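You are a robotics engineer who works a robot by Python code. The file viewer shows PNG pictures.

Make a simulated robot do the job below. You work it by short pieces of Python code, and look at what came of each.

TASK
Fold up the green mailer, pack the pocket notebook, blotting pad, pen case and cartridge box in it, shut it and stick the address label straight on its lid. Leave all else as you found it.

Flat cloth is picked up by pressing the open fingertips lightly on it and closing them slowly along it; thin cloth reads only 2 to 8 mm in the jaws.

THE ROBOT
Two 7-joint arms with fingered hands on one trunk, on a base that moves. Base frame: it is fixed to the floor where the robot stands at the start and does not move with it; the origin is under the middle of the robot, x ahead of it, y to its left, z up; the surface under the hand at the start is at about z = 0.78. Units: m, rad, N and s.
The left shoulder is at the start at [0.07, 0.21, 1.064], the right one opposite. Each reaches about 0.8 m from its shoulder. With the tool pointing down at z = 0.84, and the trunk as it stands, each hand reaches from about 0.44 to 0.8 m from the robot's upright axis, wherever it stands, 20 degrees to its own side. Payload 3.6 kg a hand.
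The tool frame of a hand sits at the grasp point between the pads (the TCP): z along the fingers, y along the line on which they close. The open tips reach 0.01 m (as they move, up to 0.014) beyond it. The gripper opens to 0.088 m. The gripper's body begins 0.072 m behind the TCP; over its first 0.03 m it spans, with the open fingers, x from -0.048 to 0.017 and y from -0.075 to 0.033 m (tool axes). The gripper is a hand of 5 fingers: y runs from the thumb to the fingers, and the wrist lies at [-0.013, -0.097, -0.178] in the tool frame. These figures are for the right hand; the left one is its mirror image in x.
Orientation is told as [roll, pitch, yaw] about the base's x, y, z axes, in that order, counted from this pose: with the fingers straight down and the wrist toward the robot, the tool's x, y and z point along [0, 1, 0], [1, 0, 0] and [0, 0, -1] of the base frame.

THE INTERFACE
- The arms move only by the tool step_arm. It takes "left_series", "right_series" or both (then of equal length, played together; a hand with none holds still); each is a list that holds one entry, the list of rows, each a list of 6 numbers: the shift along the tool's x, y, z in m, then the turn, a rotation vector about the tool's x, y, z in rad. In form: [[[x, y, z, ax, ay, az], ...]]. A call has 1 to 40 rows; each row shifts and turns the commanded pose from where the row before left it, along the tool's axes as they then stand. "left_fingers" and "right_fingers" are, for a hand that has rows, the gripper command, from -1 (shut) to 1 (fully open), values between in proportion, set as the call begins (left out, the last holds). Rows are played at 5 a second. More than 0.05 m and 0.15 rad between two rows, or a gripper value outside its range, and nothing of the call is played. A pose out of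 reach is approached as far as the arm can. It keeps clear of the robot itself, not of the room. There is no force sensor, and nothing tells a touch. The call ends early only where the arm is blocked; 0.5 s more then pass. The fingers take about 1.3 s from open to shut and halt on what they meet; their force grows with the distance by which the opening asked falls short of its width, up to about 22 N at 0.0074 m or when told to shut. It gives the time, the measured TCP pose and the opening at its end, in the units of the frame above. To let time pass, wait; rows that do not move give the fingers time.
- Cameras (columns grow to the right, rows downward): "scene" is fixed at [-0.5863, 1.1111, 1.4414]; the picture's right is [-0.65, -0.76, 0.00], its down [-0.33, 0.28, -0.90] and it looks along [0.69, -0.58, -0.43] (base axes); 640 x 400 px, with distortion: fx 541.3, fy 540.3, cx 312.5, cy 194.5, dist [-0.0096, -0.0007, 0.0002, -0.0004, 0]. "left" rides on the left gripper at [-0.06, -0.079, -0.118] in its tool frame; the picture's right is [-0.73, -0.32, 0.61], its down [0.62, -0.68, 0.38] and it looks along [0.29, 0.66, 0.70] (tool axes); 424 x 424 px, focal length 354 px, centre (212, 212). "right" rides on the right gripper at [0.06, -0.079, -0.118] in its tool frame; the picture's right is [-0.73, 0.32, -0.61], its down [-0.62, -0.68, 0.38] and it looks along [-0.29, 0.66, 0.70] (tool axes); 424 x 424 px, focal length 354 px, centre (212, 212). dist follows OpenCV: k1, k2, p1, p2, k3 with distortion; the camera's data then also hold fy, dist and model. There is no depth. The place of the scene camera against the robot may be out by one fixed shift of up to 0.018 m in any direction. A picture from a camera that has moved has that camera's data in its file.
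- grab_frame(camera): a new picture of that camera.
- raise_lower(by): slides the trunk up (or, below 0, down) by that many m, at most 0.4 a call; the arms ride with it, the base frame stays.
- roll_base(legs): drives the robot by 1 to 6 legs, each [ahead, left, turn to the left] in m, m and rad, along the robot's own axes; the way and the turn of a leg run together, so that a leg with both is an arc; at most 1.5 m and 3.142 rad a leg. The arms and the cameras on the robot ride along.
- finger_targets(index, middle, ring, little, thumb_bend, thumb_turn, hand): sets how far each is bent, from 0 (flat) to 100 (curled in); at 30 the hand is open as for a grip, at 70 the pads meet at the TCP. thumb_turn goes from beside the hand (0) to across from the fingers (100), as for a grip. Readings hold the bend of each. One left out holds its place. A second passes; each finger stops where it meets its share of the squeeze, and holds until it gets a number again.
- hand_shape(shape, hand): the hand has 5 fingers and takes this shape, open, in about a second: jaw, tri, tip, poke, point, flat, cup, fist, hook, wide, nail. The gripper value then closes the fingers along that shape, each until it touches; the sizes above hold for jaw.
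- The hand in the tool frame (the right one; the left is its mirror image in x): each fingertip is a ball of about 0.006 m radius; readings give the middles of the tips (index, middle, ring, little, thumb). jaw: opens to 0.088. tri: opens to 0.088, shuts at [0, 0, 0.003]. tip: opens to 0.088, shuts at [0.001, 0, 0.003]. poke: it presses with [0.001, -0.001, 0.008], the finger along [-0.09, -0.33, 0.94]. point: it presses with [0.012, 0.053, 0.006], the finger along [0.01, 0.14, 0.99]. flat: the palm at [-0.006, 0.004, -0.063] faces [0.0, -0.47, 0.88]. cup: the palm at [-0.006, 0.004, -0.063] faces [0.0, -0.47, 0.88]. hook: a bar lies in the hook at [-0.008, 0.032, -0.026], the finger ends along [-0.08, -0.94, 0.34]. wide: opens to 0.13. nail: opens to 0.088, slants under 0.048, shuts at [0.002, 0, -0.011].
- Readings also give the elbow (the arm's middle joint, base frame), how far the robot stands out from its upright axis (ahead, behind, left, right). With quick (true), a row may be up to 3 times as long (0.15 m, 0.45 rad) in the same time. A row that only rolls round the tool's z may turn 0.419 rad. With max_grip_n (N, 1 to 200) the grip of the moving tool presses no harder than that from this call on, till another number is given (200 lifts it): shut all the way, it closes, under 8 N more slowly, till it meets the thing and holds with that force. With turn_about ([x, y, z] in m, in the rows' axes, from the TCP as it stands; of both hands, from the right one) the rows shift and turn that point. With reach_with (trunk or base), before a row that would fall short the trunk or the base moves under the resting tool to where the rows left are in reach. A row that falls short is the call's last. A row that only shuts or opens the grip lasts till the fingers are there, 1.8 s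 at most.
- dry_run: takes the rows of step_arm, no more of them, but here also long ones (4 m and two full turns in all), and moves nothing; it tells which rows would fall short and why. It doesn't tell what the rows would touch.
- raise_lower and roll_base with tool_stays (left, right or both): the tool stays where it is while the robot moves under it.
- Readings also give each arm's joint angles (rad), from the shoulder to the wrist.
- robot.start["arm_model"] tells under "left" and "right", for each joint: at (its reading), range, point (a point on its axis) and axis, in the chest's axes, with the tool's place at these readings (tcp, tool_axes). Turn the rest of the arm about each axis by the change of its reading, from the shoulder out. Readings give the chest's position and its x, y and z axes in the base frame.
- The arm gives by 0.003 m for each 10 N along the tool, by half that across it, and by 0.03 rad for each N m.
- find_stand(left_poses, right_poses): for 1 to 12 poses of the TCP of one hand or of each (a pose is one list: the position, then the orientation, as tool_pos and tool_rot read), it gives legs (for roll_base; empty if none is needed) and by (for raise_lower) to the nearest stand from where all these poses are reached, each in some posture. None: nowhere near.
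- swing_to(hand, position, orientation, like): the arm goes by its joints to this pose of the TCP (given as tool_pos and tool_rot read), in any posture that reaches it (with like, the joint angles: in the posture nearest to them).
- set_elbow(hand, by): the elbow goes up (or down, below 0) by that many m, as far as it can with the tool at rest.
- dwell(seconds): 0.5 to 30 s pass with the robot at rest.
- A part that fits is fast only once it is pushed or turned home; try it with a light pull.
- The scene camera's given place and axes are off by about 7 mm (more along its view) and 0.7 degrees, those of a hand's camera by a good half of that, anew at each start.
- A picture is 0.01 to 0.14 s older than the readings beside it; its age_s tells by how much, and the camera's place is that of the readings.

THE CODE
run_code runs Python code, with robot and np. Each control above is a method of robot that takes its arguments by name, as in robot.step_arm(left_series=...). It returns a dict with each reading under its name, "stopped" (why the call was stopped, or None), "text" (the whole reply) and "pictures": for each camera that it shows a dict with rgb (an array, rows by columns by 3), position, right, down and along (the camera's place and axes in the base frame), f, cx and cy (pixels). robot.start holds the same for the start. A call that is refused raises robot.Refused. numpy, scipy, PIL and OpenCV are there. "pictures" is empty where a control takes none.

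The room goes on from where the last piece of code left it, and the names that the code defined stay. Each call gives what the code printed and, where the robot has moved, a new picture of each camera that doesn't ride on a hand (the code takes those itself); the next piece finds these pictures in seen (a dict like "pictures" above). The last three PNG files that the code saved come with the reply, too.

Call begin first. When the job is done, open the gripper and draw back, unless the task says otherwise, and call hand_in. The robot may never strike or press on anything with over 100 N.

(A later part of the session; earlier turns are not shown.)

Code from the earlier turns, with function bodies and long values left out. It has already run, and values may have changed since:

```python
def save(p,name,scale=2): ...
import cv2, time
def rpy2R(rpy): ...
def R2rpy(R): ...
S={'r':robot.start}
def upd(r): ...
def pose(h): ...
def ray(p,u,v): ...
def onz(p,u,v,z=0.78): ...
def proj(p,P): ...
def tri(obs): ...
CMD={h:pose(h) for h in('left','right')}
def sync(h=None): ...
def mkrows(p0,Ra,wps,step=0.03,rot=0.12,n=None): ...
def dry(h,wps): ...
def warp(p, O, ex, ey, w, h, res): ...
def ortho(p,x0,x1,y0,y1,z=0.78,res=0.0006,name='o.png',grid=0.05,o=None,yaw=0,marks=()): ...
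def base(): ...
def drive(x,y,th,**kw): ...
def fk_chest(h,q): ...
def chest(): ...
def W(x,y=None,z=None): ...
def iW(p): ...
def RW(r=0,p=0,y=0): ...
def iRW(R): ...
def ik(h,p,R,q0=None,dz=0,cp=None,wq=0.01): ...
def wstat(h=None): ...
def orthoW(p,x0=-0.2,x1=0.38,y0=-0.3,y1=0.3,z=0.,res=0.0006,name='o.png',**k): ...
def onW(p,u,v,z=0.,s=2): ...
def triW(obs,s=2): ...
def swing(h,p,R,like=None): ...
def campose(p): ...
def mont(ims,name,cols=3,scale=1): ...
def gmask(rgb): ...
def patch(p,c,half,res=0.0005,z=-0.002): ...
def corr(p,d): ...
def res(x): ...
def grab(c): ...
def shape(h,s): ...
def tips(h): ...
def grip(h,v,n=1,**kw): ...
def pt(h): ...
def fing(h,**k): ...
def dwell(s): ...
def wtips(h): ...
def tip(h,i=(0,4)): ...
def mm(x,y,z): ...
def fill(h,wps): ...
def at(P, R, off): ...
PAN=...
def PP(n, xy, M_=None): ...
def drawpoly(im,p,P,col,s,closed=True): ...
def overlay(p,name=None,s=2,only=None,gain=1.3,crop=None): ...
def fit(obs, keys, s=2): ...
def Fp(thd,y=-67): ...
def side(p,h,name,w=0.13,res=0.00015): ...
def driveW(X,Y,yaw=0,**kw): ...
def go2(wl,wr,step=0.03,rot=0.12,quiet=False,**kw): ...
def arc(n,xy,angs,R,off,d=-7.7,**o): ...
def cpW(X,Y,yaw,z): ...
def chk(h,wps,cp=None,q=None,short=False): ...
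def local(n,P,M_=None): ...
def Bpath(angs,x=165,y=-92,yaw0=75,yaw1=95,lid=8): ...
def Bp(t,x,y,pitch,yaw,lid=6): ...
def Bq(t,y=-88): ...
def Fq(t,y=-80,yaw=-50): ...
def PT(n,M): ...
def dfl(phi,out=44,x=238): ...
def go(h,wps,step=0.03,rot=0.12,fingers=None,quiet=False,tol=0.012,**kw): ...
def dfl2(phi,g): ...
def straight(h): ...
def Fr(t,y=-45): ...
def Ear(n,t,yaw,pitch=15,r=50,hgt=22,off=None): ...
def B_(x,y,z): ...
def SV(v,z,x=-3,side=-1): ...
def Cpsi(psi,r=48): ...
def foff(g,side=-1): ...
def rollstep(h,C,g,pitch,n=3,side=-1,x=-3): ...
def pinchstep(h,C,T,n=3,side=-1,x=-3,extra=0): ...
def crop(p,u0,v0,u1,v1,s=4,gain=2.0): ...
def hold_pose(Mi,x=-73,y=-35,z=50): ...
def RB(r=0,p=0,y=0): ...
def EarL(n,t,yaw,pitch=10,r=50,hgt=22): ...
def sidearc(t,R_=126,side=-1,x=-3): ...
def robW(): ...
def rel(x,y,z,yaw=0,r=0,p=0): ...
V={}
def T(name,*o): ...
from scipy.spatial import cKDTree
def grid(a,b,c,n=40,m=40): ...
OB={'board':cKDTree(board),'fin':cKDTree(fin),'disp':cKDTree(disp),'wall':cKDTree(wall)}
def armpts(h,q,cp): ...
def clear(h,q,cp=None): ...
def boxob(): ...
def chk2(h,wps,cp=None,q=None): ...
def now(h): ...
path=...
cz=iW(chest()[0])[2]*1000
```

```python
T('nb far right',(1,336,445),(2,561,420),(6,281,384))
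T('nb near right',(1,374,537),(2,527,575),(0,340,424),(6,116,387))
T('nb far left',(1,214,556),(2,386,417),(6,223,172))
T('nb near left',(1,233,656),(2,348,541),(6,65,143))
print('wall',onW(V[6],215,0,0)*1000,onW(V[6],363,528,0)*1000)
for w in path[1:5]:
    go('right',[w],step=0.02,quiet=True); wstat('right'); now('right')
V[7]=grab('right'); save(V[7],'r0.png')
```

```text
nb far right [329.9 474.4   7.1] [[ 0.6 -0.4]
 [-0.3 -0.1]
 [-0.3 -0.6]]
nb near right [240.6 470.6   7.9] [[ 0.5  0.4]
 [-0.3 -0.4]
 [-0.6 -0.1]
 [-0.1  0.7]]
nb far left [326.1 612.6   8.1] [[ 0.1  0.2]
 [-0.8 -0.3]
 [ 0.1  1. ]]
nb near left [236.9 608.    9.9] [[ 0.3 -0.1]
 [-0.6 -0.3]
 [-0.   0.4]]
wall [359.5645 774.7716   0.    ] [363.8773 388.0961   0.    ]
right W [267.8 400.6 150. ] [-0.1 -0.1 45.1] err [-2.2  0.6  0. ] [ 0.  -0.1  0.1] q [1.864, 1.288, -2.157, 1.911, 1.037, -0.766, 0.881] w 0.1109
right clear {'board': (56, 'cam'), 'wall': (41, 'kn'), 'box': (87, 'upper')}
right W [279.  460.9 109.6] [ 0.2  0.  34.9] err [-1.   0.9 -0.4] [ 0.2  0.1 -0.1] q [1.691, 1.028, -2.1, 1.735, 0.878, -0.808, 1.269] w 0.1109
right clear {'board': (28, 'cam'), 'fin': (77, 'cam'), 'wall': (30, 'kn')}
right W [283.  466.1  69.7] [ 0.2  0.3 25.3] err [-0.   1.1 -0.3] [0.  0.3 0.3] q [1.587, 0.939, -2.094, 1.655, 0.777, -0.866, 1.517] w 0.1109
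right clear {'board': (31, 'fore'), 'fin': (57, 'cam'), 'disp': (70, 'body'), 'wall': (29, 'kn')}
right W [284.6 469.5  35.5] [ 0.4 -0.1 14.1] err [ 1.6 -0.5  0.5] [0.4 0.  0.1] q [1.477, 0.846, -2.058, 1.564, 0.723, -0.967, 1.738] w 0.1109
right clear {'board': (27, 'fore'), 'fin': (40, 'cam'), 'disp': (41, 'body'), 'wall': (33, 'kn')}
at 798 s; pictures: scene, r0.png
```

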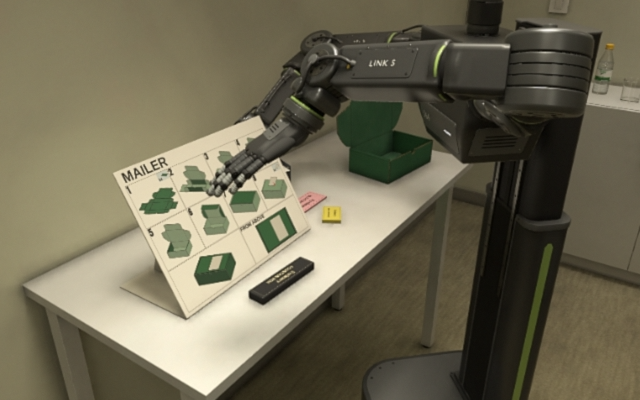

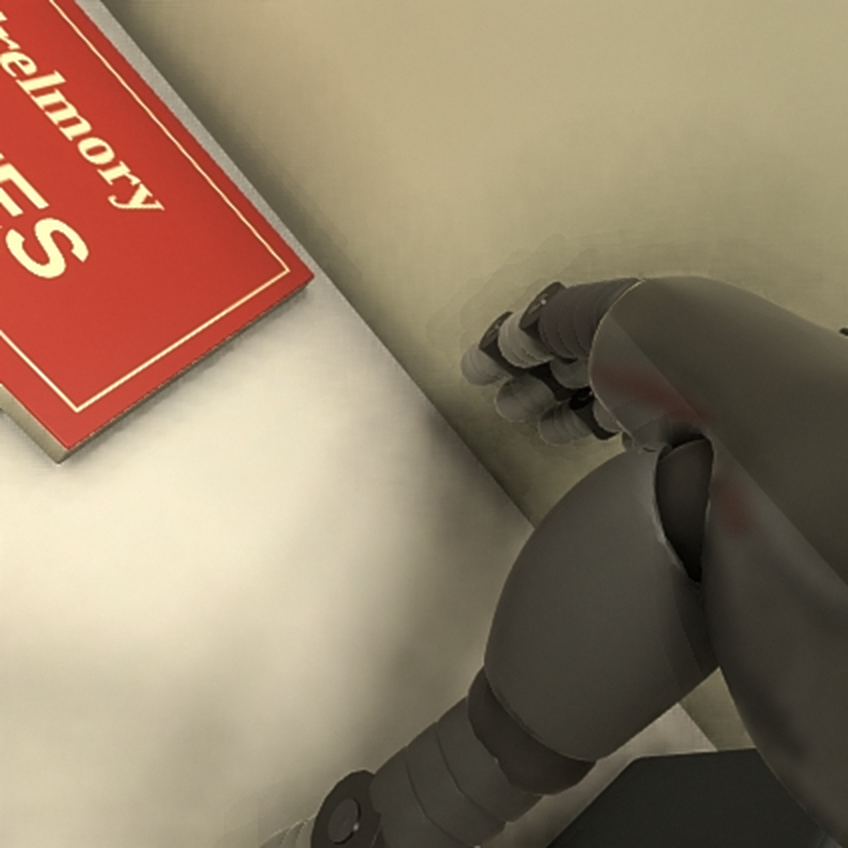

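```python
V[8]=grab('right')
for uv,z in [((70,447),0.008),((312,278),0.008),((61,463),0),((0,384),0.008),((76,0),0.008)]: print(onW(V[8],*uv,z)*1000)
print(iW(V[8]['position'])*1000, [ (proj(V[8],mm(*P))[0]*2).round() for P in [(240.6,470.6,8),(330,474.4,8),(284.6,469.5,35.5)]])
print(wtips('right'))
save(V[8],'r0.png')
```

```text
[258.2101 534.6324   8.    ]
[345.1008 539.0101   8.    ]
[258.0051 534.1804   0.    ]
[256.1383 552.4983   8.    ]
[342.2275 635.9806   8.    ]
[193.215  509.0896 154.3236] [array([217., 743.]), array([426., 476.]), array([415., 567.])]
[[0.3411 0.4884 0.0406]
 [0.3472 0.4749 0.0381]
 [0.35   0.4625 0.0412]
 [0.3501 0.4484 0.0605]
 [0.226  0.4551 0.041 ]]
at 798 s; pictures: r0.png
```

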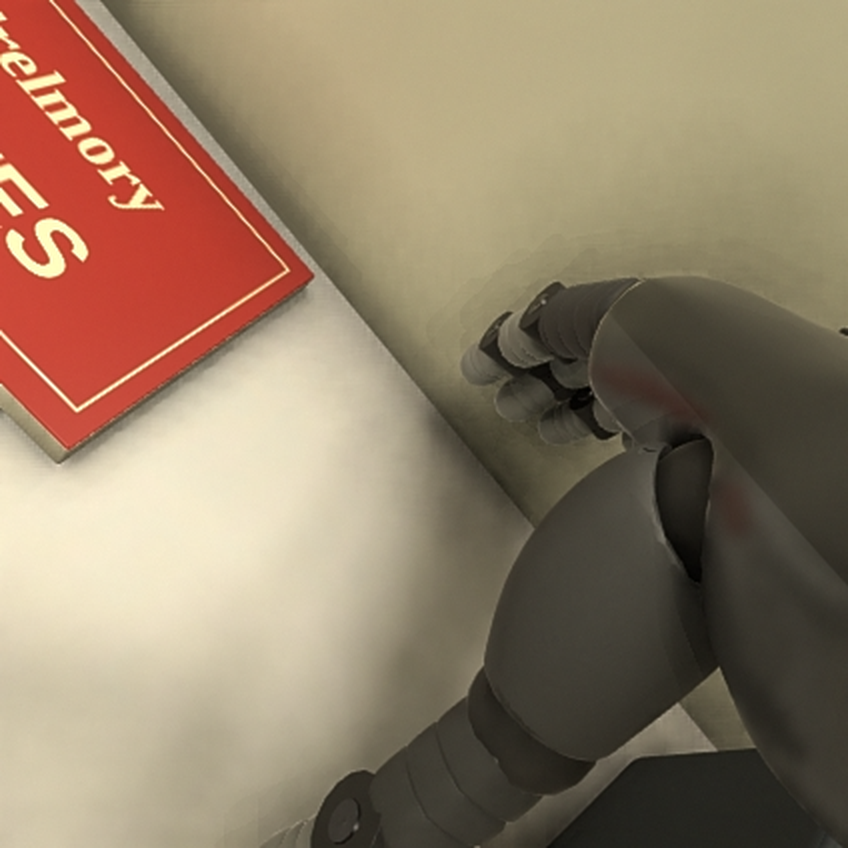

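```python
for uv,z in [((536,526),0),((105,0),0),((716,748),0),((636,757),0.073),((553,845),0.073),((755,748),0.073)]: print(uv,onW(V[8],*uv,z)*1000)
print(V[8].keys(), V[8].get('age_s'))
print(S['r']['text'])
s=grab('scene'); save(s,'s0.png')
pl=grab('left'); save(pl,'l0.png')
```

```text
(536, 526) [361.5332 432.9619   0.    ]
(105, 0) [359.913  642.0137   0.    ]
(716, 748) [361.5713 330.0683   0.    ]
(636, 757) [265.4156 431.7846  73.    ]
(553, 845) [242.8952 440.8892  73.    ]
(755, 748) [290.6417 404.6826  73.    ]
dict_keys(['position', 'right', 'down', 'along', 'f', 'cx', 'cy', 'age_s', 'rgb', 'hand', 'tcp']) 0.053
time_s: 797.9
left_tool_pos: [0.0431, 0.6715, 1.0748]
left_tool_rot: [0.002, -0.004, 1.218]
left_grip_width: 0.0806
left_shape: flat
left_bend: [1.0, 0.0, 0.0, 1.0, 70.0, 0.0]
left_fingertips: [[-0.0099, 0.0798, -0.0215], [0.008, 0.0891, -0.0164], [0.0268, 0.0816, -0.0215], [0.0461, 0.0628, -0.0296], [-0.0339, 0.0473, -0.04]]
left_joint angles: [2.351, 1.059, -2.26, 2.122, 1.255, -1.15, 1.276]
left_elbow: [-0.2868, 0.5128, 1.2918]
right_tool_pos: [0.5799, 0.4474, 0.8155]
right_tool_rot: [0.007, -0.001, 0.503]
right_grip_width: 0.1109
right_shape: wide
right_bend: [23.0, 22.0, 21.0, 13.0, 0.0, 100.0]
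right_fingertips: [[0.0046, 0.0594, -0.005], [-0.01, 0.062, -0.0026], [-0.0227, 0.0617, -0.0058], [-0.0362, 0.0584, -0.0252], [0.0004, -0.0603, -0.0056]]
right_joint angles: [1.477, 0.846, -2.058, 1.564, 0.723, -0.967, 1.738]
right_elbow: [0.5256, 0.1405, 1.1511]
right joints allow a turn about the tool's z of: [1.396, -0.698]
trunk travel left (down, up): [-0.719, 0.221]
robot x, y, heading: [0.0139, 0.1055, 1.041]
stands out: [0.646, 0.267, 0.542, 0.499]
chest position: [0.0151, 0.1063, 1.185]
chest axes: [[0.5058, 0.8626, -0.0026], [-0.8626, 0.5058, 0.0], [0.0013, 0.0023, 1.0]]
at 798 s; pictures: s0.png, l0.png
```

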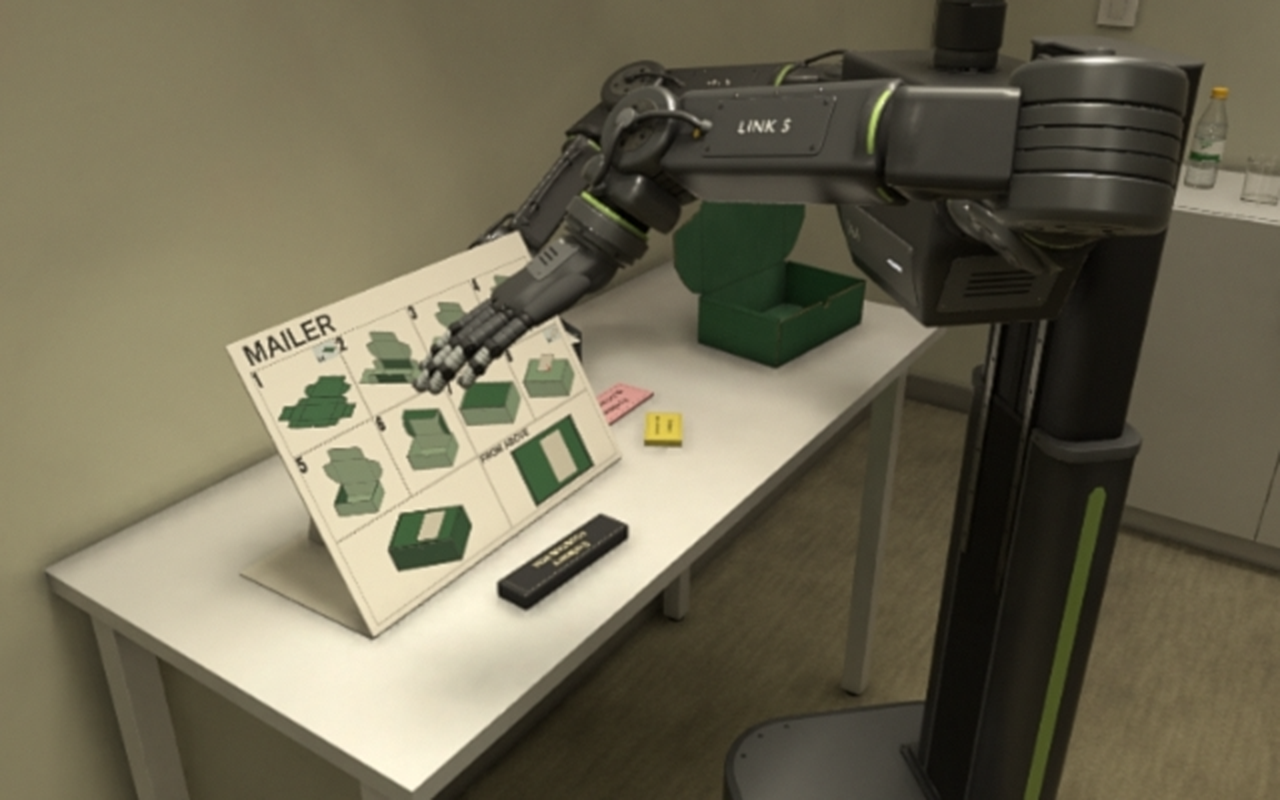

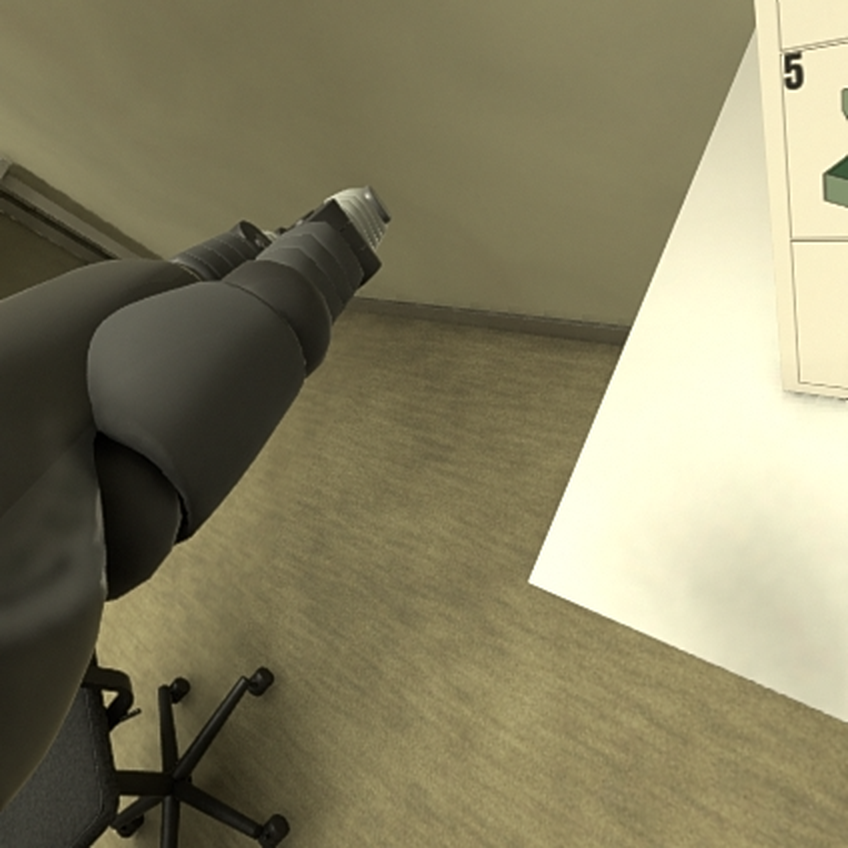

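```python
go('right',[(mm(283,465,70),RW(0,0,25)),(mm(275,455,115),RW(0,0,40))],step=0.02,quiet=True)
hook=[(mm(275,470,115),RW(0,0,85)),(mm(285,560,70),RW(0,0,90)),(mm(288,640,40),RW(0,0,92)),(mm(288,640,9),RW(0,0,92)),(mm(274,560,9),RW(0,0,95)),(mm(270,530,9),RW(0,0,95))]
for st in [(-325,340,45,390),(-320,380,35,390)]:
    print(st); chk2('right',[CMD['right']]+hook,cp=cpW(*st))
V[9]=grab('right'); save(V[9],'r0.png')
```

```text
(-325, 340, 45, 390)
[275. 455. 115.] [ 0.  0. 40.] [ 1.13  1.31 -1.39  1.97  0.85 -0.96  0.97] 0.000 0.000 m0.45 {'board': (22, 'cam'), 'wall': (35, 'kn'), 'box': (35, 'upper')}
[275. 470. 115.] [ 0.  0. 85.] [ 1.02  1.26 -1.19  1.7   1.61 -0.83 -0.38] 0.000 0.000 m0.59 {'wall': (41, 'kn'), 'box': (31, 'upper')}
[285. 560.  70.] [ 0.  0. 90.] [ 1.07  0.93 -1.26  1.37  1.6  -0.83 -0.51] 0.000 0.000 m0.58 {'wall': (25, 'fore')}
[288. 640.  40.] [ 0.  0. 92.] [ 1.09  0.61 -1.22  0.98  1.6  -0.86 -0.67] 0.000 0.000 m0.56 {'board': (46, 'fore'), 'fin': (68, 'cam'), 'wall': (18, 'fore')}
[288. 640.   9.] [ 0.  0. 92.] [ 1.02  0.56 -1.15  0.88  1.58 -0.84 -0.75] 0.000 0.000 m0.57 {'board': (46, 'fore'), 'fin': (60, 'cam'), 'wall': (18, 'fore')}
[274. 560.   9.] [ 0.  0. 95.] [ 0.91  0.84 -1.15  1.24  1.62 -0.81 -0.73] 0.000 0.000 m0.60 {'wall': (27, 'fore'), 'box': (61, 'upper')}
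[270. 530.   9.] [ 0.  0. 95.] [ 0.85  0.93 -1.12  1.34  1.62 -0.8  -0.72] 0.000 0.000 m0.61 {'disp': (50, 'cam'), 'wall': (31, 'fore'), 'box': (45, 'upper')}
(-320, 380, 35, 390)
[275. 455. 115.] [ 0.  0. 40.] [ 1.24  1.16 -1.49  1.93  0.88 -0.95  0.88] 0.000 0.000 m0.46 {'board': (22, 'cam'), 'wall': (35, 'kn'), 'box': (28, 'upper')}
[275. 470. 115.] [ 0.  0. 85.] [ 1.16  1.09 -1.32  1.64  1.64 -0.86 -0.45] 0.000 0.000 m0.55 {'wall': (41, 'kn'), 'box': (28, 'upper')}
[285. 560.  70.] [ 0.  0. 90.] [ 1.14  0.77 -1.33  1.3   1.64 -0.86 -0.59] 0.000 0.000 m0.55 {'wall': (25, 'fore')}
[288. 640.  40.] [ 0.  0. 92.] [ 1.13  0.44 -1.27  0.9   1.63 -0.89 -0.75] 0.000 0.000 m0.53 {'board': (35, 'fore'), 'fin': (68, 'cam'), 'wall': (18, 'fore')}
[288. 640.   9.] [ 0.  0. 92.] [ 1.07  0.38 -1.21  0.79  1.6  -0.87 -0.84] 0.000 0.000 m0.54 {'board': (34, 'fore'), 'fin': (60, 'cam'), 'wall': (18, 'fore')}
[274. 560.   9.] [ 0.  0. 95.] [ 1.    0.69 -1.24  1.18  1.64 -0.85 -0.8 ] 0.000 0.000 m0.56 {'wall': (27, 'fore'), 'box': (64, 'upper')}
[270. 530.   9.] [ 0.  0. 95.] [ 0.96  0.78 -1.23  1.28  1.65 -0.84 -0.8 ] 0.000 0.000 m0.57 {'disp': (50, 'cam'), 'wall': (31, 'fore'), 'box': (45, 'upper')}
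at 799 s; pictures: scene, r0.png
```

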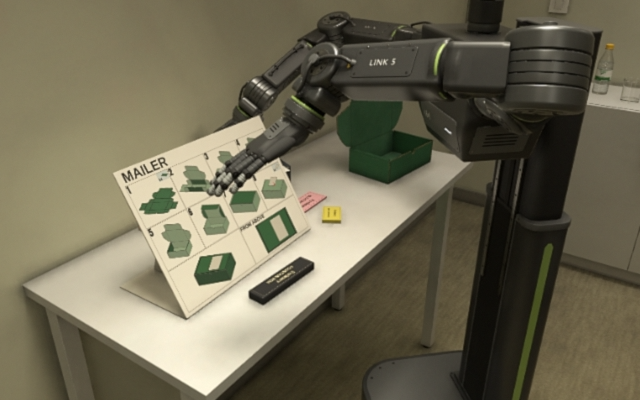

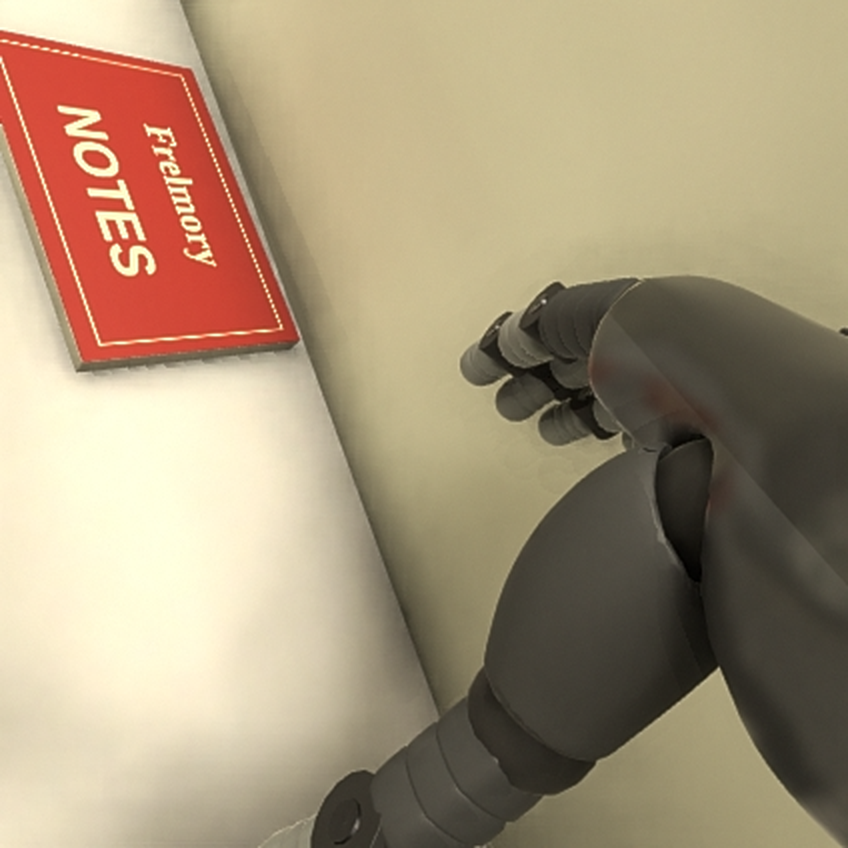

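```python
OB['wall']=cKDTree(grid((361,200,0),(361,800,0),(361,200,400),100,60))
T('nb near right',(8,70,447),(9,83,362)); T('nb far right',(8,312,278),(9,298,340)); print(onW(V[9],191,69,0.008)*1000)
go('right',[(mm(270,455,120),RW(0,0,60))],step=0.02,quiet=True)
driveW(-325,345,44,tool_stays='right'); sync(); now('right')
shape('right','jaw'); grip('right',1,n=3)
for k in range(2): fing('right',index=31,middle=33,ring=31,little=25,thumb_turn=0,thumb_bend=70)
print(tips('right'))
go('right',[(mm(272,470,115),RW(0,0,85)),(mm(282,560,70),RW(0,0,90))],step=0.02,quiet=True); wstat('right'); now('right')
V[10]=grab('right'); save(V[10],'r0.png')
```

```text
nb near right [231.6 523.6  76.6] [[ 11.6 -12.4]
 [ -7.8   3.2]]
nb far right [307.9 534.5  52.4] [[  5.6 -16.1]
 [ -6.7   8.4]]
[343.1587 701.7452   8.    ]
base [0.021  0.1695 1.026 ] None
robot W [-327.  343.] 44.06045444556031
right clear {'board': (40, 'cam'), 'wall': (35, 'kn')}
[[ 0.0058  0.0494  0.0025]
 [-0.0087  0.0473  0.0029]
 [-0.0226  0.0485  0.    ]
 [-0.0374  0.052  -0.0179]
 [ 0.0606 -0.0014 -0.0205]]
right W [281.7 560.5  69.2] [ 0.2  0.2 89.9] err [-0.3  0.5 -0.8] [-0.2  0.2 -0.1] q [1.468, 0.901, -1.937, 1.356, 2.007, -0.539, -0.627] w 0.0821
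right clear {'board': (82, 'cam'), 'fin': (85, 'cam'), 'wall': (24, 'fore')}
at 810 s; pictures: scene, r0.png
```

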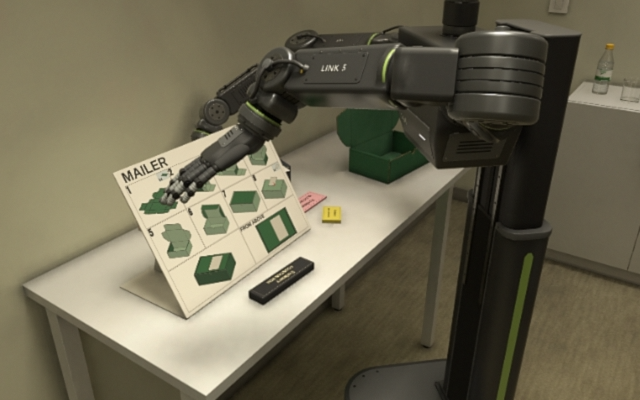

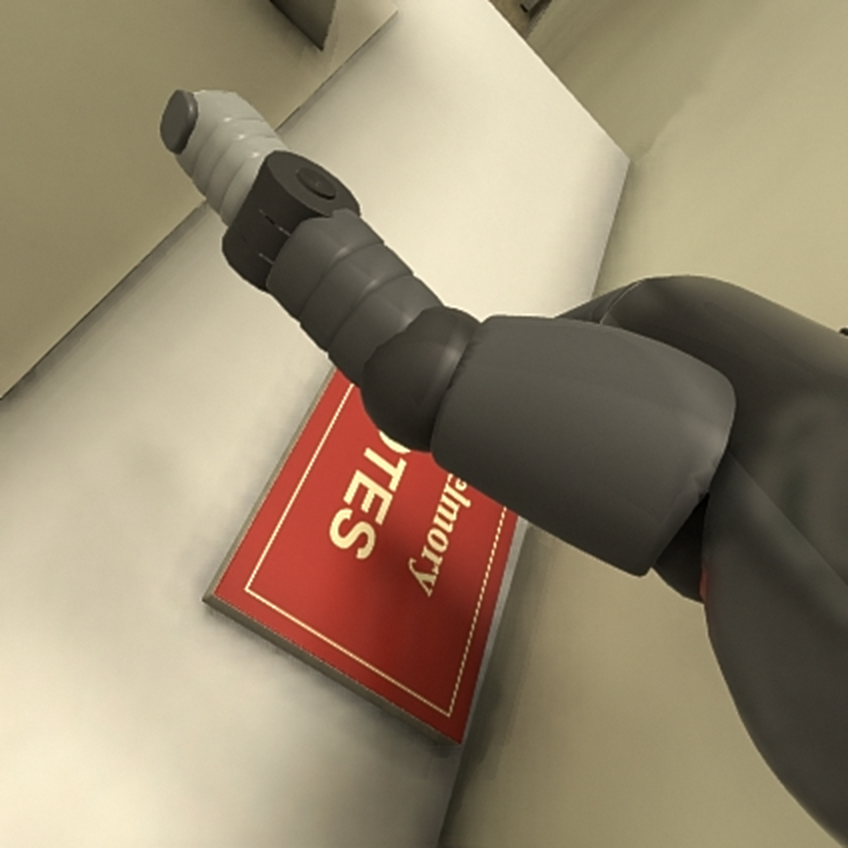

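```python
print('V9',onW(V[9],83,362,0.008)*1000,onW(V[9],298,340,0.008)*1000)
print('V10',onW(V[10],215,595,0.008)*1000,onW(V[10],462,742,0.008)*1000,onW(V[10],336,369,0.008)*1000, onW(V[10],203,600,0.0)*1000)
dwell(2)
V[11]=grab('right'); print(np.abs(V[11]['rgb'].astype(int)-V[10]['rgb']).mean())
print('wall',onW(V[11],440,845,0)*1000,onW(V[11],630,160,0)*1000,'foot',onW(V[11],0,398,0)*1000,onW(V[11],397,12,0)*1000)
save(V[11],'r0.png')
```

```text
V9 [261.3793 557.615    8.    ] [349.587  562.4596   8.    ]
V10 [264.5225 558.6477   8.    ] [354.2612 564.2998   8.    ] [258.9675 648.2198   8.    ] [264.2662 558.9297   0.    ]
5.749310252758989
wall [363.9231 537.1657   0.    ] [358.899  995.8646   0.    ] foot [191.906  571.4154   0.    ] [183.1999 883.4075   0.    ]
at 812 s; pictures: scene, r0.png
```

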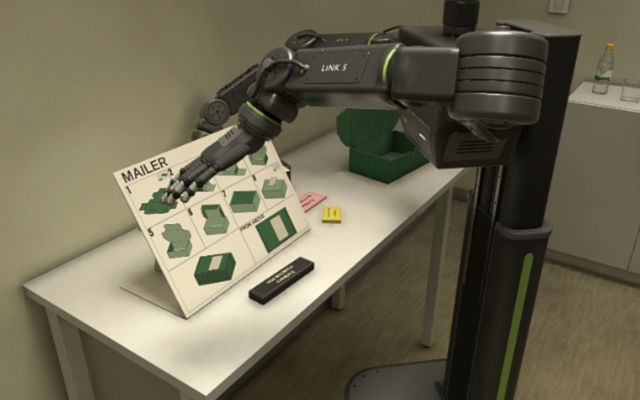

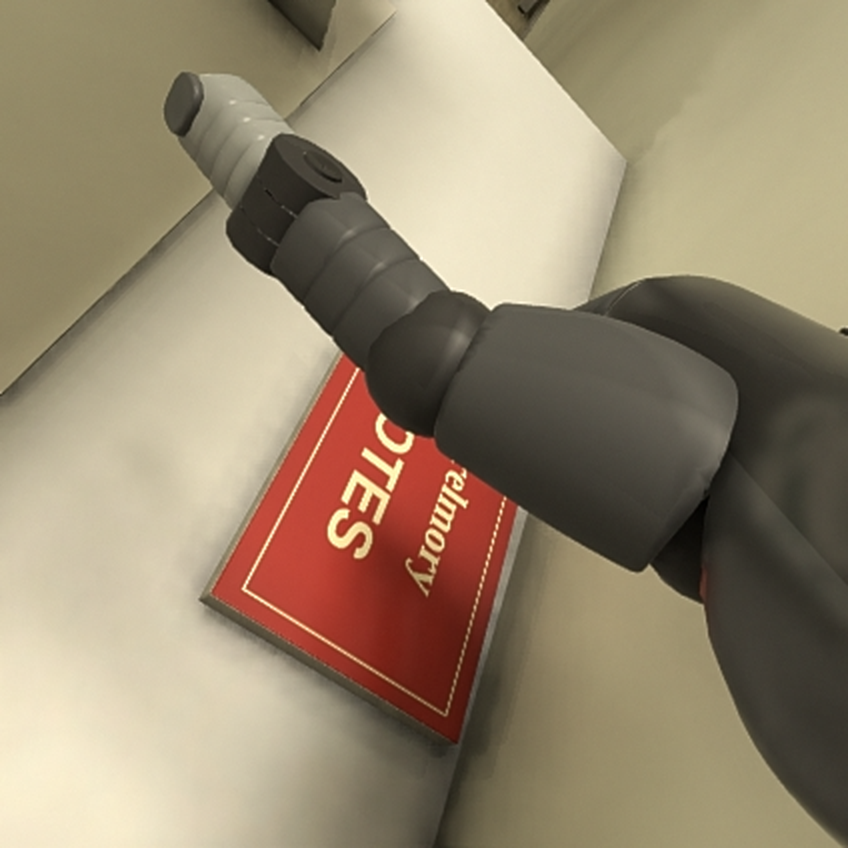

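```python
hook=[(mm(286,660,45),RW(0,0,92)),(mm(291,668,25),RW(0,0,93)),(mm(291,668,9.5),RW(0,0,93))]
chk2('right',hook)
go('right',hook[:2],step=0.02,quiet=True); wstat('right'); now('right'); a=grab('right')
go('right',hook[2:],step=0.005,quiet=True); wstat('right'); now('right'); print(wtips('right')*1000); b=grab('right')
mont([a,b],'m.png',2,2)
```

```text
[286. 660.  45.] [ 0.  0. 92.] [ 1.1   0.5  -1.23  0.84  1.62 -0.85 -0.73] 0.000 0.000 m0.57 {'board': (24, 'fore'), 'wall': (16, 'fore')}
[291. 668.  25.] [ 0.  0. 93.] [ 1.07  0.39 -1.1   0.64  1.59 -0.88 -0.89] 0.000 0.000 m0.53 {'board': (9, 'fore'), 'wall': (9, 'fore')}
[291. 668.   9.] [ 0.  0. 93.] [ 1.05  0.34 -1.04  0.54  1.57 -0.88 -0.97] 0.000 0.000 m0.51 {'board': (1, 'fore'), 'wall': (10, 'fore')}
right W [292.9 668.5  24.7] [ 0.2  0.1 93. ] err [ 1.9  0.5 -0.3] [-0.1  0.2 -0. ] q [1.271, 0.45, -1.705, 0.693, 2.149, -0.712, -0.932] w 0.0829
right clear {'board': (17, 'fore'), 'fin': (78, 'cam'), 'wall': (8, 'fore')}
right W [291.  667.9   9.8] [ 0.1  0.1 93. ] err [ 0.  -0.1  0.3] [-0.1  0.1 -0. ] q [1.232, 0.417, -1.676, 0.627, 2.157, -0.716, -0.984] w 0.0829
right clear {'board': (10, 'fore'), 'fin': (73, 'cam'), 'wall': (9, 'fore')}
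[[282.6411 716.8916   7.2622]
 [297.6597 714.9716   6.2351]
 [311.0542 717.4774   9.7063]
 [325.6862 721.7646  27.5732]
 [212.2988 671.8104  57.9489]]
at 815 s; pictures: scene, m.png
```

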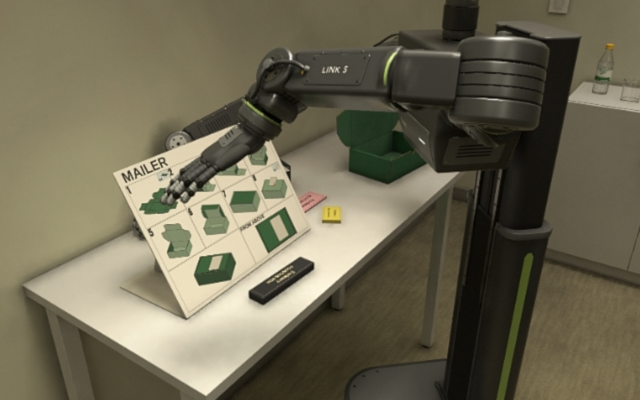

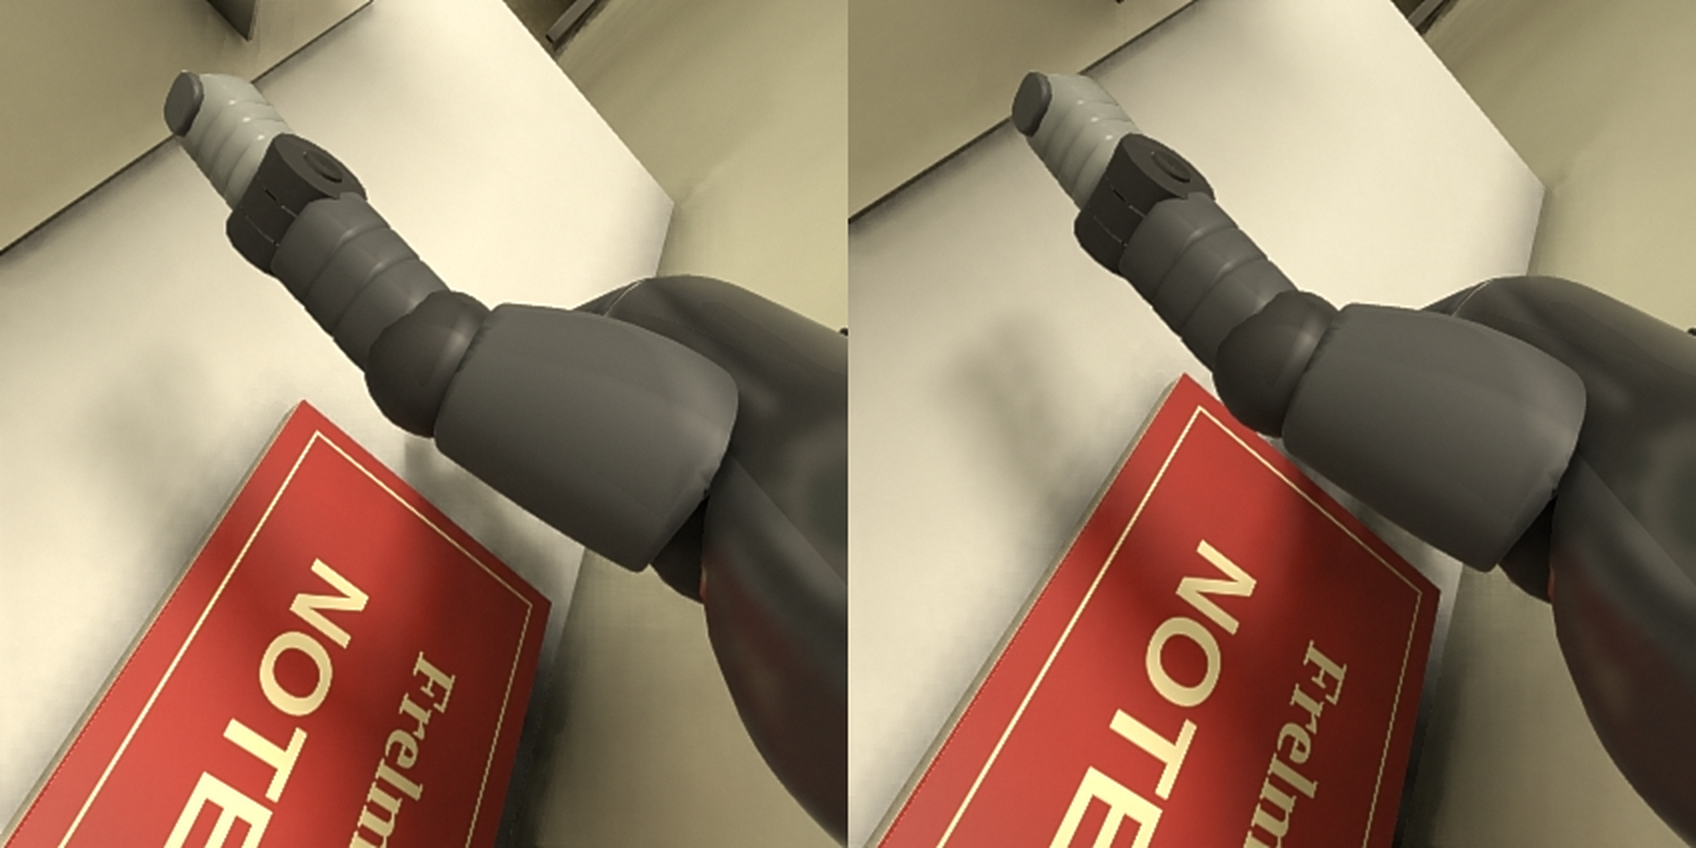

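```python
fing('right',index=32,middle=30,ring=32); print(wtips('right')*1000)
go('right',[(mm(290,655,9.5),RW(0,0,93)),(mm(283,605,9.5),RW(0,0,93))],step=0.006,quiet=True); wstat('right'); now('right'); print(wtips('right')*1000)
V[12]=grab('right'); save(V[12],'r0.png')
orthoW(V[12],0.18,0.38,0.45,0.75,z=0.008,res=0.0004,name='o.png');
```

```text
[[284.2298 714.9452   6.75  ]
 [297.3122 717.5224   5.3293]
 [310.9575 717.1108   8.4988]
 [325.5757 721.8061  28.1811]
 [212.1446 671.8442  58.3807]]
right W [283.3 605.    9.8] [-0.1 -0.3 93. ] err [ 0.3 -0.   0.3] [ 0.3 -0.   0. ] q [1.279, 0.693, -1.796, 1.042, 2.119, -0.578, -0.86] w 0.0829
right clear {'board': (65, 'fore'), 'fin': (59, 'cam'), 'wall': (17, 'fore')}
[[276.5727 651.8938   6.4318]
 [290.6404 654.7423   7.1565]
 [304.3136 655.5565   9.9707]
 [317.8428 658.7905  27.9972]
 [204.4246 608.5386  57.7609]]
at 820 s; pictures: scene, r0.png, o.png
```

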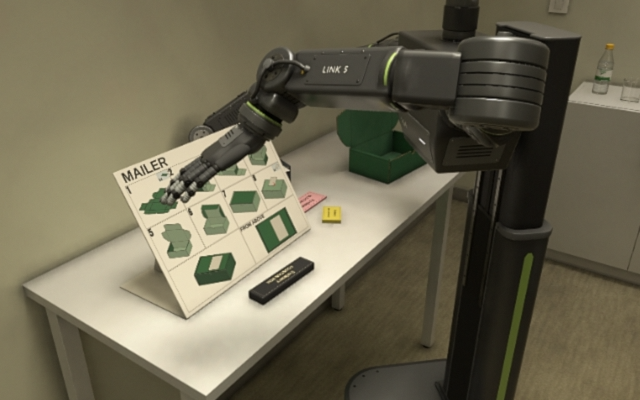

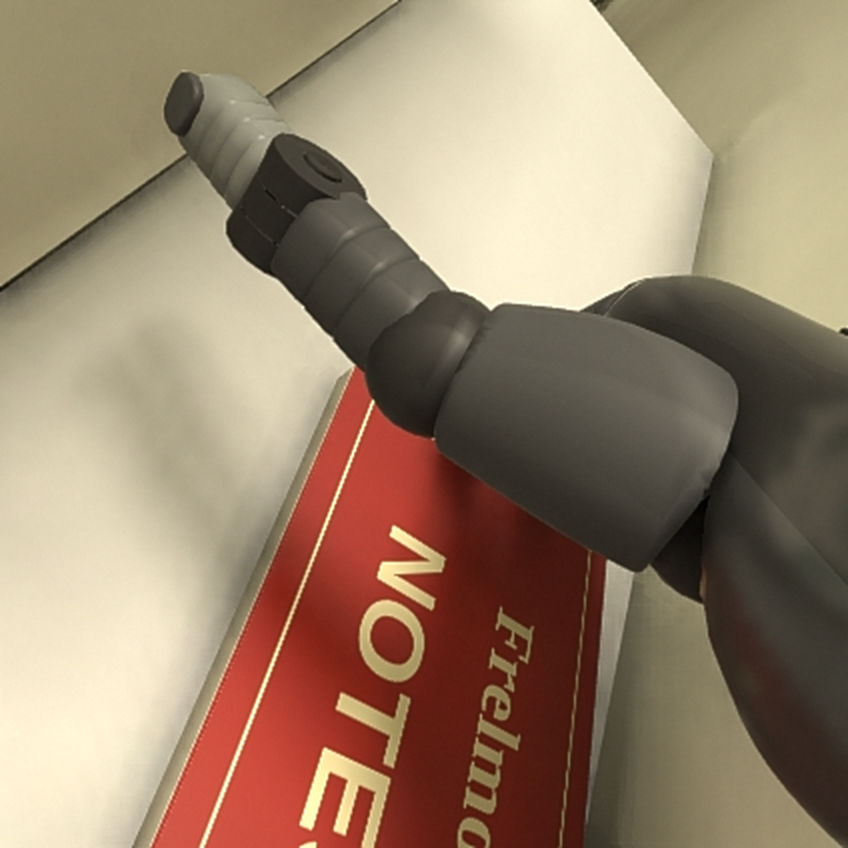

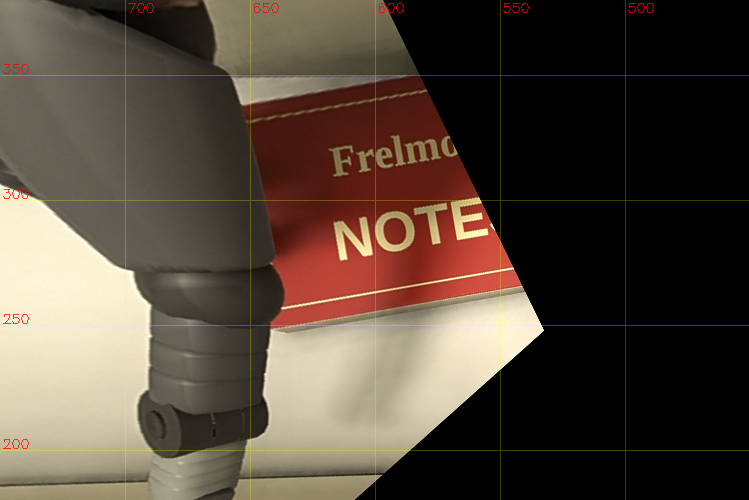

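```python
go('right',[(mm(268,556,9.5),RW(0,0,97))],step=0.006,quiet=True); wstat('right'); now('right'); a=grab('right')
go('right',[(mm(256,512,9.5),RW(0,0,100))],step=0.006,quiet=True); wstat('right'); now('right'); print(wtips('right')*1000)
V[13]=grab('right'); mont([a,V[13]],'m.png',2,2)
orthoW(V[13],0.18,0.38,0.38,0.68,z=0.008,res=0.0004,name='o.png');
```

```text
right W [268.6 555.2   9.6] [-0.2 -0.2 96.9] err [ 0.6 -0.8  0.1] [ 0.2 -0.1 -0.1] q [1.283, 0.859, -1.822, 1.251, 2.107, -0.553, -0.916] w 0.0829
right clear {'fin': (81, 'cam'), 'disp': (64, 'cam'), 'wall': (26, 'fore')}
right W [256.  513.5  10. ] [-0.2  0.1 99.9] err [0.  1.5 0.5] [-0.  -0.2 -0.1] q [1.262, 0.993, -1.808, 1.396, 2.077, -0.559, -0.965] w 0.0828
right clear {'fin': (67, 'kn'), 'disp': (39, 'cam'), 'wall': (34, 'fore')}
[[243.0392 559.6414   6.7327]
 [257.2665 563.03     7.3902]
 [271.6171 563.905   10.349 ]
 [283.8896 571.1325  27.9974]
 [177.1206 507.9321  57.6776]]
at 824 s; pictures: scene, m.png, o.png
```

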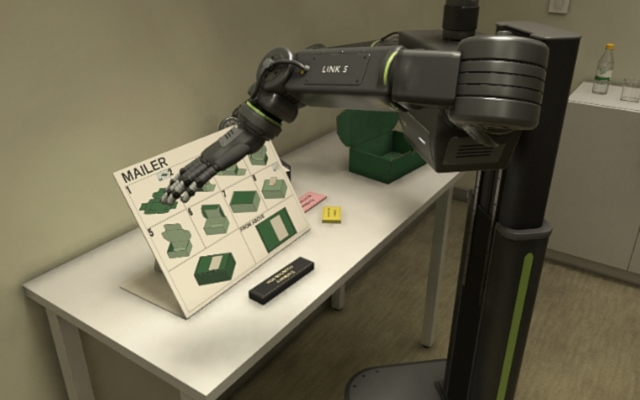

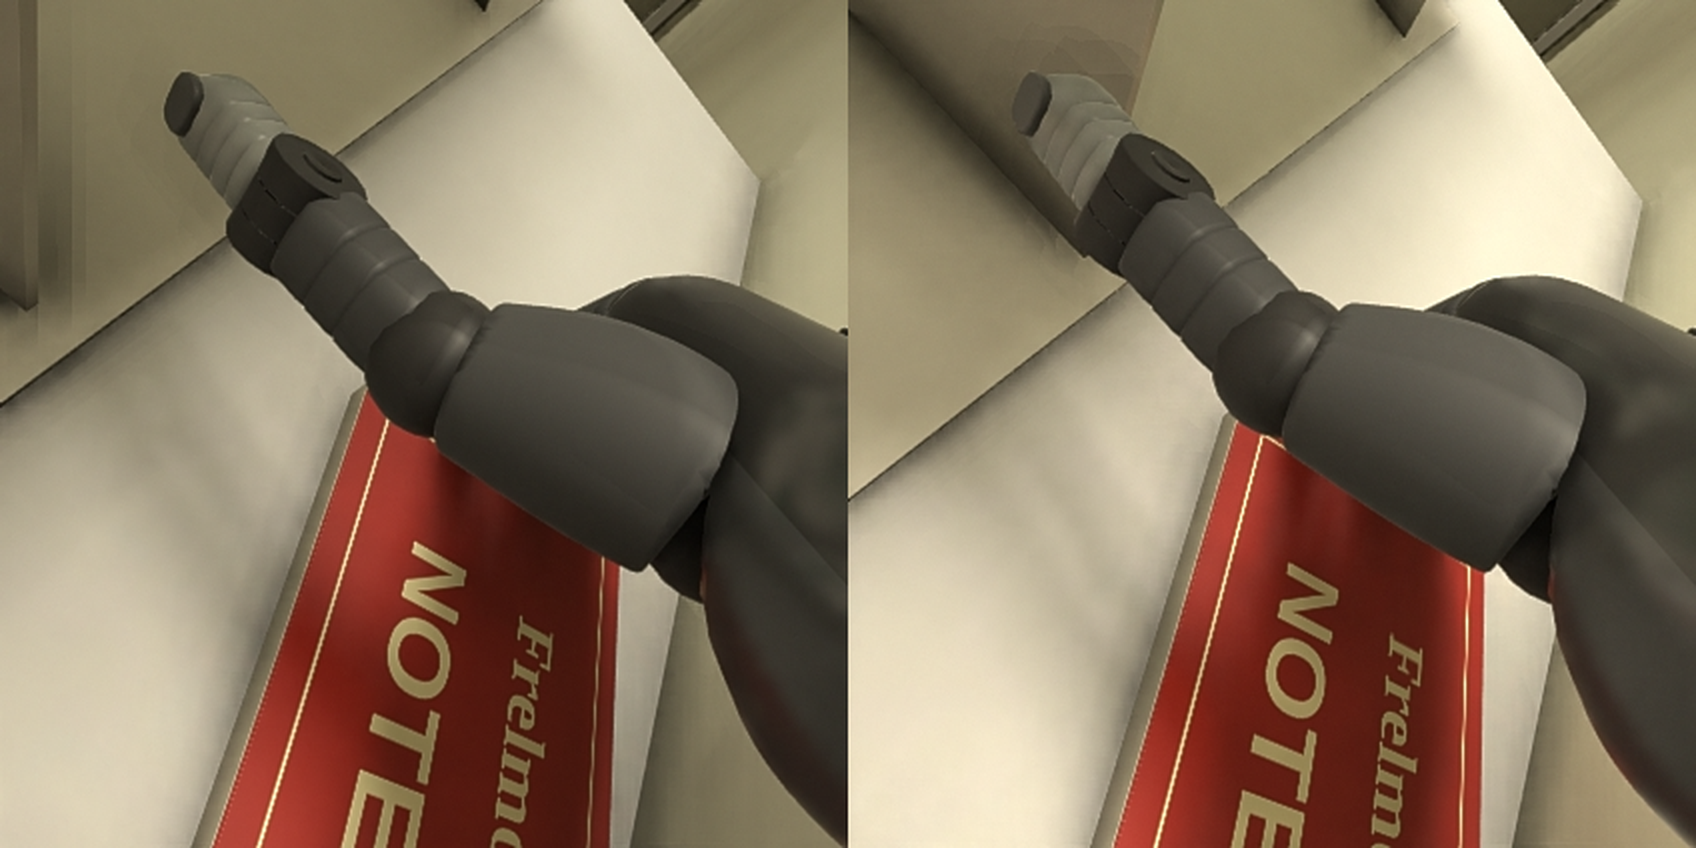

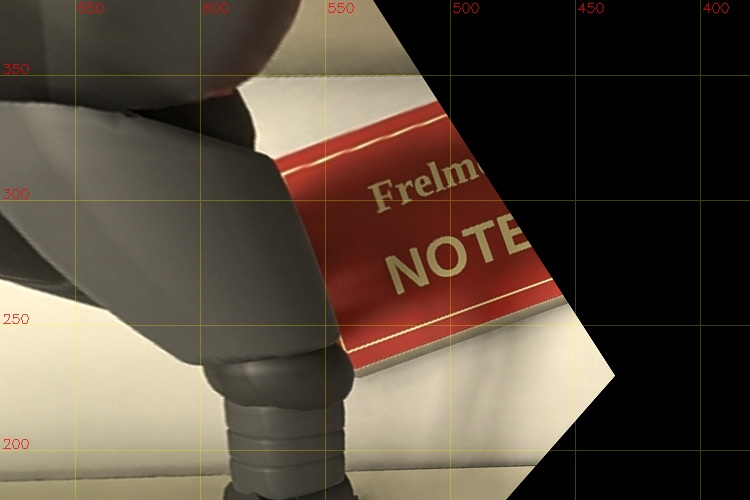

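```python
go('right',[(mm(258,517,12),RW(0,0,100)),(mm(272,505,60),RW(0,0,92)),(mm(276,480,100),RW(0,0,70))],step=0.015,quiet=True)
shape('right','wide'); grip('right',0.58,n=5); print(tips('right'))
V[14]=grab('right'); save(V[14],'r0.png')
orthoW(V[14],0.18,0.38,0.36,0.66,z=0.008,res=0.0004,name='o.png');
chk2('right',[(mm(278,478,70),RW(0,0,45)),(mm(283,490,40),RW(0,0,28)),(mm(287,524,25),RW(0,0,25)),(mm(287,524,8),RW(0,0,25))])
```

```text
[[ 0.0057  0.0566 -0.0021]
 [-0.0093  0.0585 -0.0009]
 [-0.0225  0.0582 -0.0043]
 [-0.0356  0.0555 -0.0209]
 [ 0.     -0.0573 -0.0038]]
[278. 478.  70.] [ 0.  0. 45.] [ 0.95  1.18 -1.3   1.83  0.77 -0.85  0.87] 0.000 0.000 m0.56 {'board': (46, 'cam'), 'fin': (69, 'cam'), 'wall': (27, 'kn'), 'box': (32, 'upper')}
[283. 490.  40.] [ 0.  0. 28.] [ 1.04  1.07 -1.47  1.76  0.58 -0.99  1.31] 0.000 0.000 m0.42 {'board': (34, 'fore'), 'fin': (35, 'cam'), 'disp': (54, 'body'), 'wall': (25, 'kn'), 'box': (57, 'upper')}
[287. 524.  25.] [ 0.  0. 25.] [ 1.08  0.93 -1.53  1.64  0.57 -1.02  1.38] 0.000 0.000 m0.40 {'board': (31, 'fore'), 'fin': (23, 'cam'), 'wall': (22, 'kn')}
[287. 524.   8.] [ 0.  0. 25.] [ 1.02  0.91 -1.49  1.6   0.53 -1.    1.37] 0.000 0.000 m0.42 {'board': (37, 'fore'), 'fin': (19, 'cam'), 'disp': (64, 'body'), 'wall': (22, 'kn')}
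at 830 s; pictures: scene, r0.png, o.png
```

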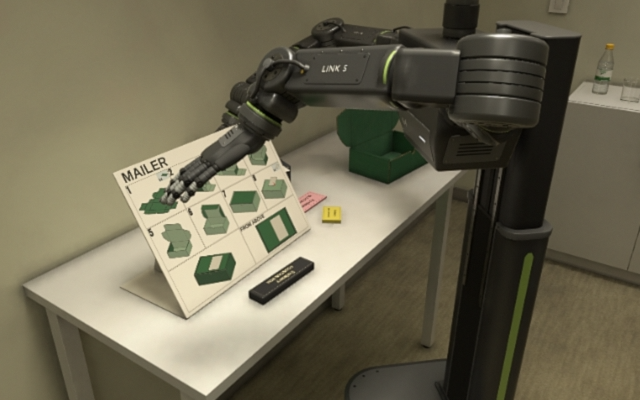

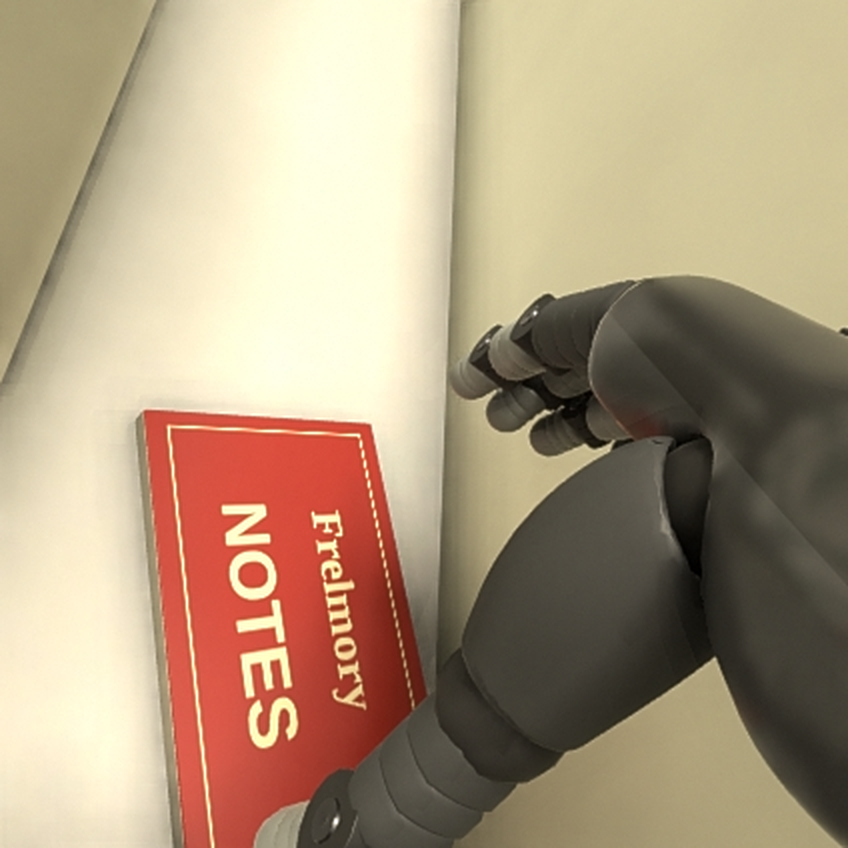

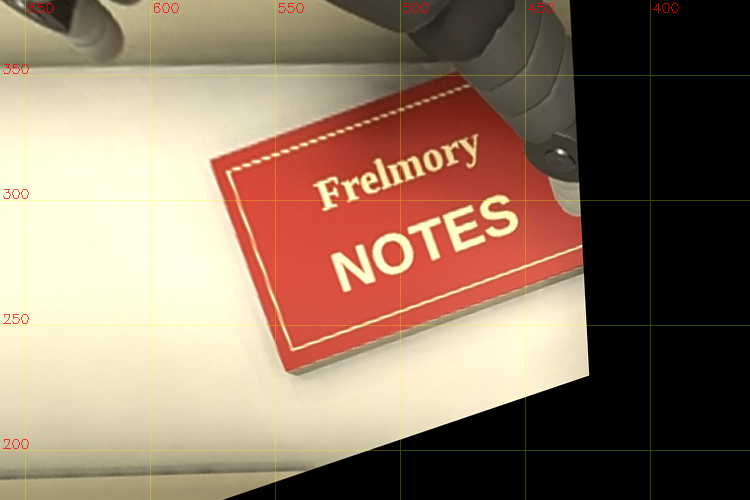

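```python
go('right',[(mm(276,478,70),RW(0,0,45)),(mm(278,490,40),RW(0,0,28)),(mm(285,523,25),RW(0,0,21))],step=0.015,quiet=True); wstat('right'); now('right'); a=grab('right')
go('right',[(mm(285.5,523,8.5),RW(0,0,21))],step=0.005,quiet=True); wstat('right'); print(np.round(wtips('right')*1000,1)); b=grab('right')
mont([a,b],'m.png',2,2)
```

```text
right W [283.6 522.9  24.6] [ 0.1  0.1 21.1] err [-1.4 -0.1 -0.4] [0.  0.1 0.1] q [1.361, 0.908, -1.918, 1.66, 0.623, -0.977, 1.628] w 0.1044
right clear {'board': (23, 'fore'), 'fin': (21, 'cam'), 'disp': (69, 'body'), 'wall': (27, 'kn')}
right W [285.2 523.8   8.4] [ 0.1  0.1 21.1] err [-0.3  0.8 -0.1] [0.  0.1 0.1] q [1.326, 0.885, -1.918, 1.614, 0.6, -0.948, 1.644] w 0.1044
[[336.  549.5  10.4]
 [343.1 536.2   9.2]
 [347.6 523.8  12.6]
 [349.8 510.6  29.2]
 [231.8 503.2  12.3]]
at 834 s; pictures: scene, m.png
```

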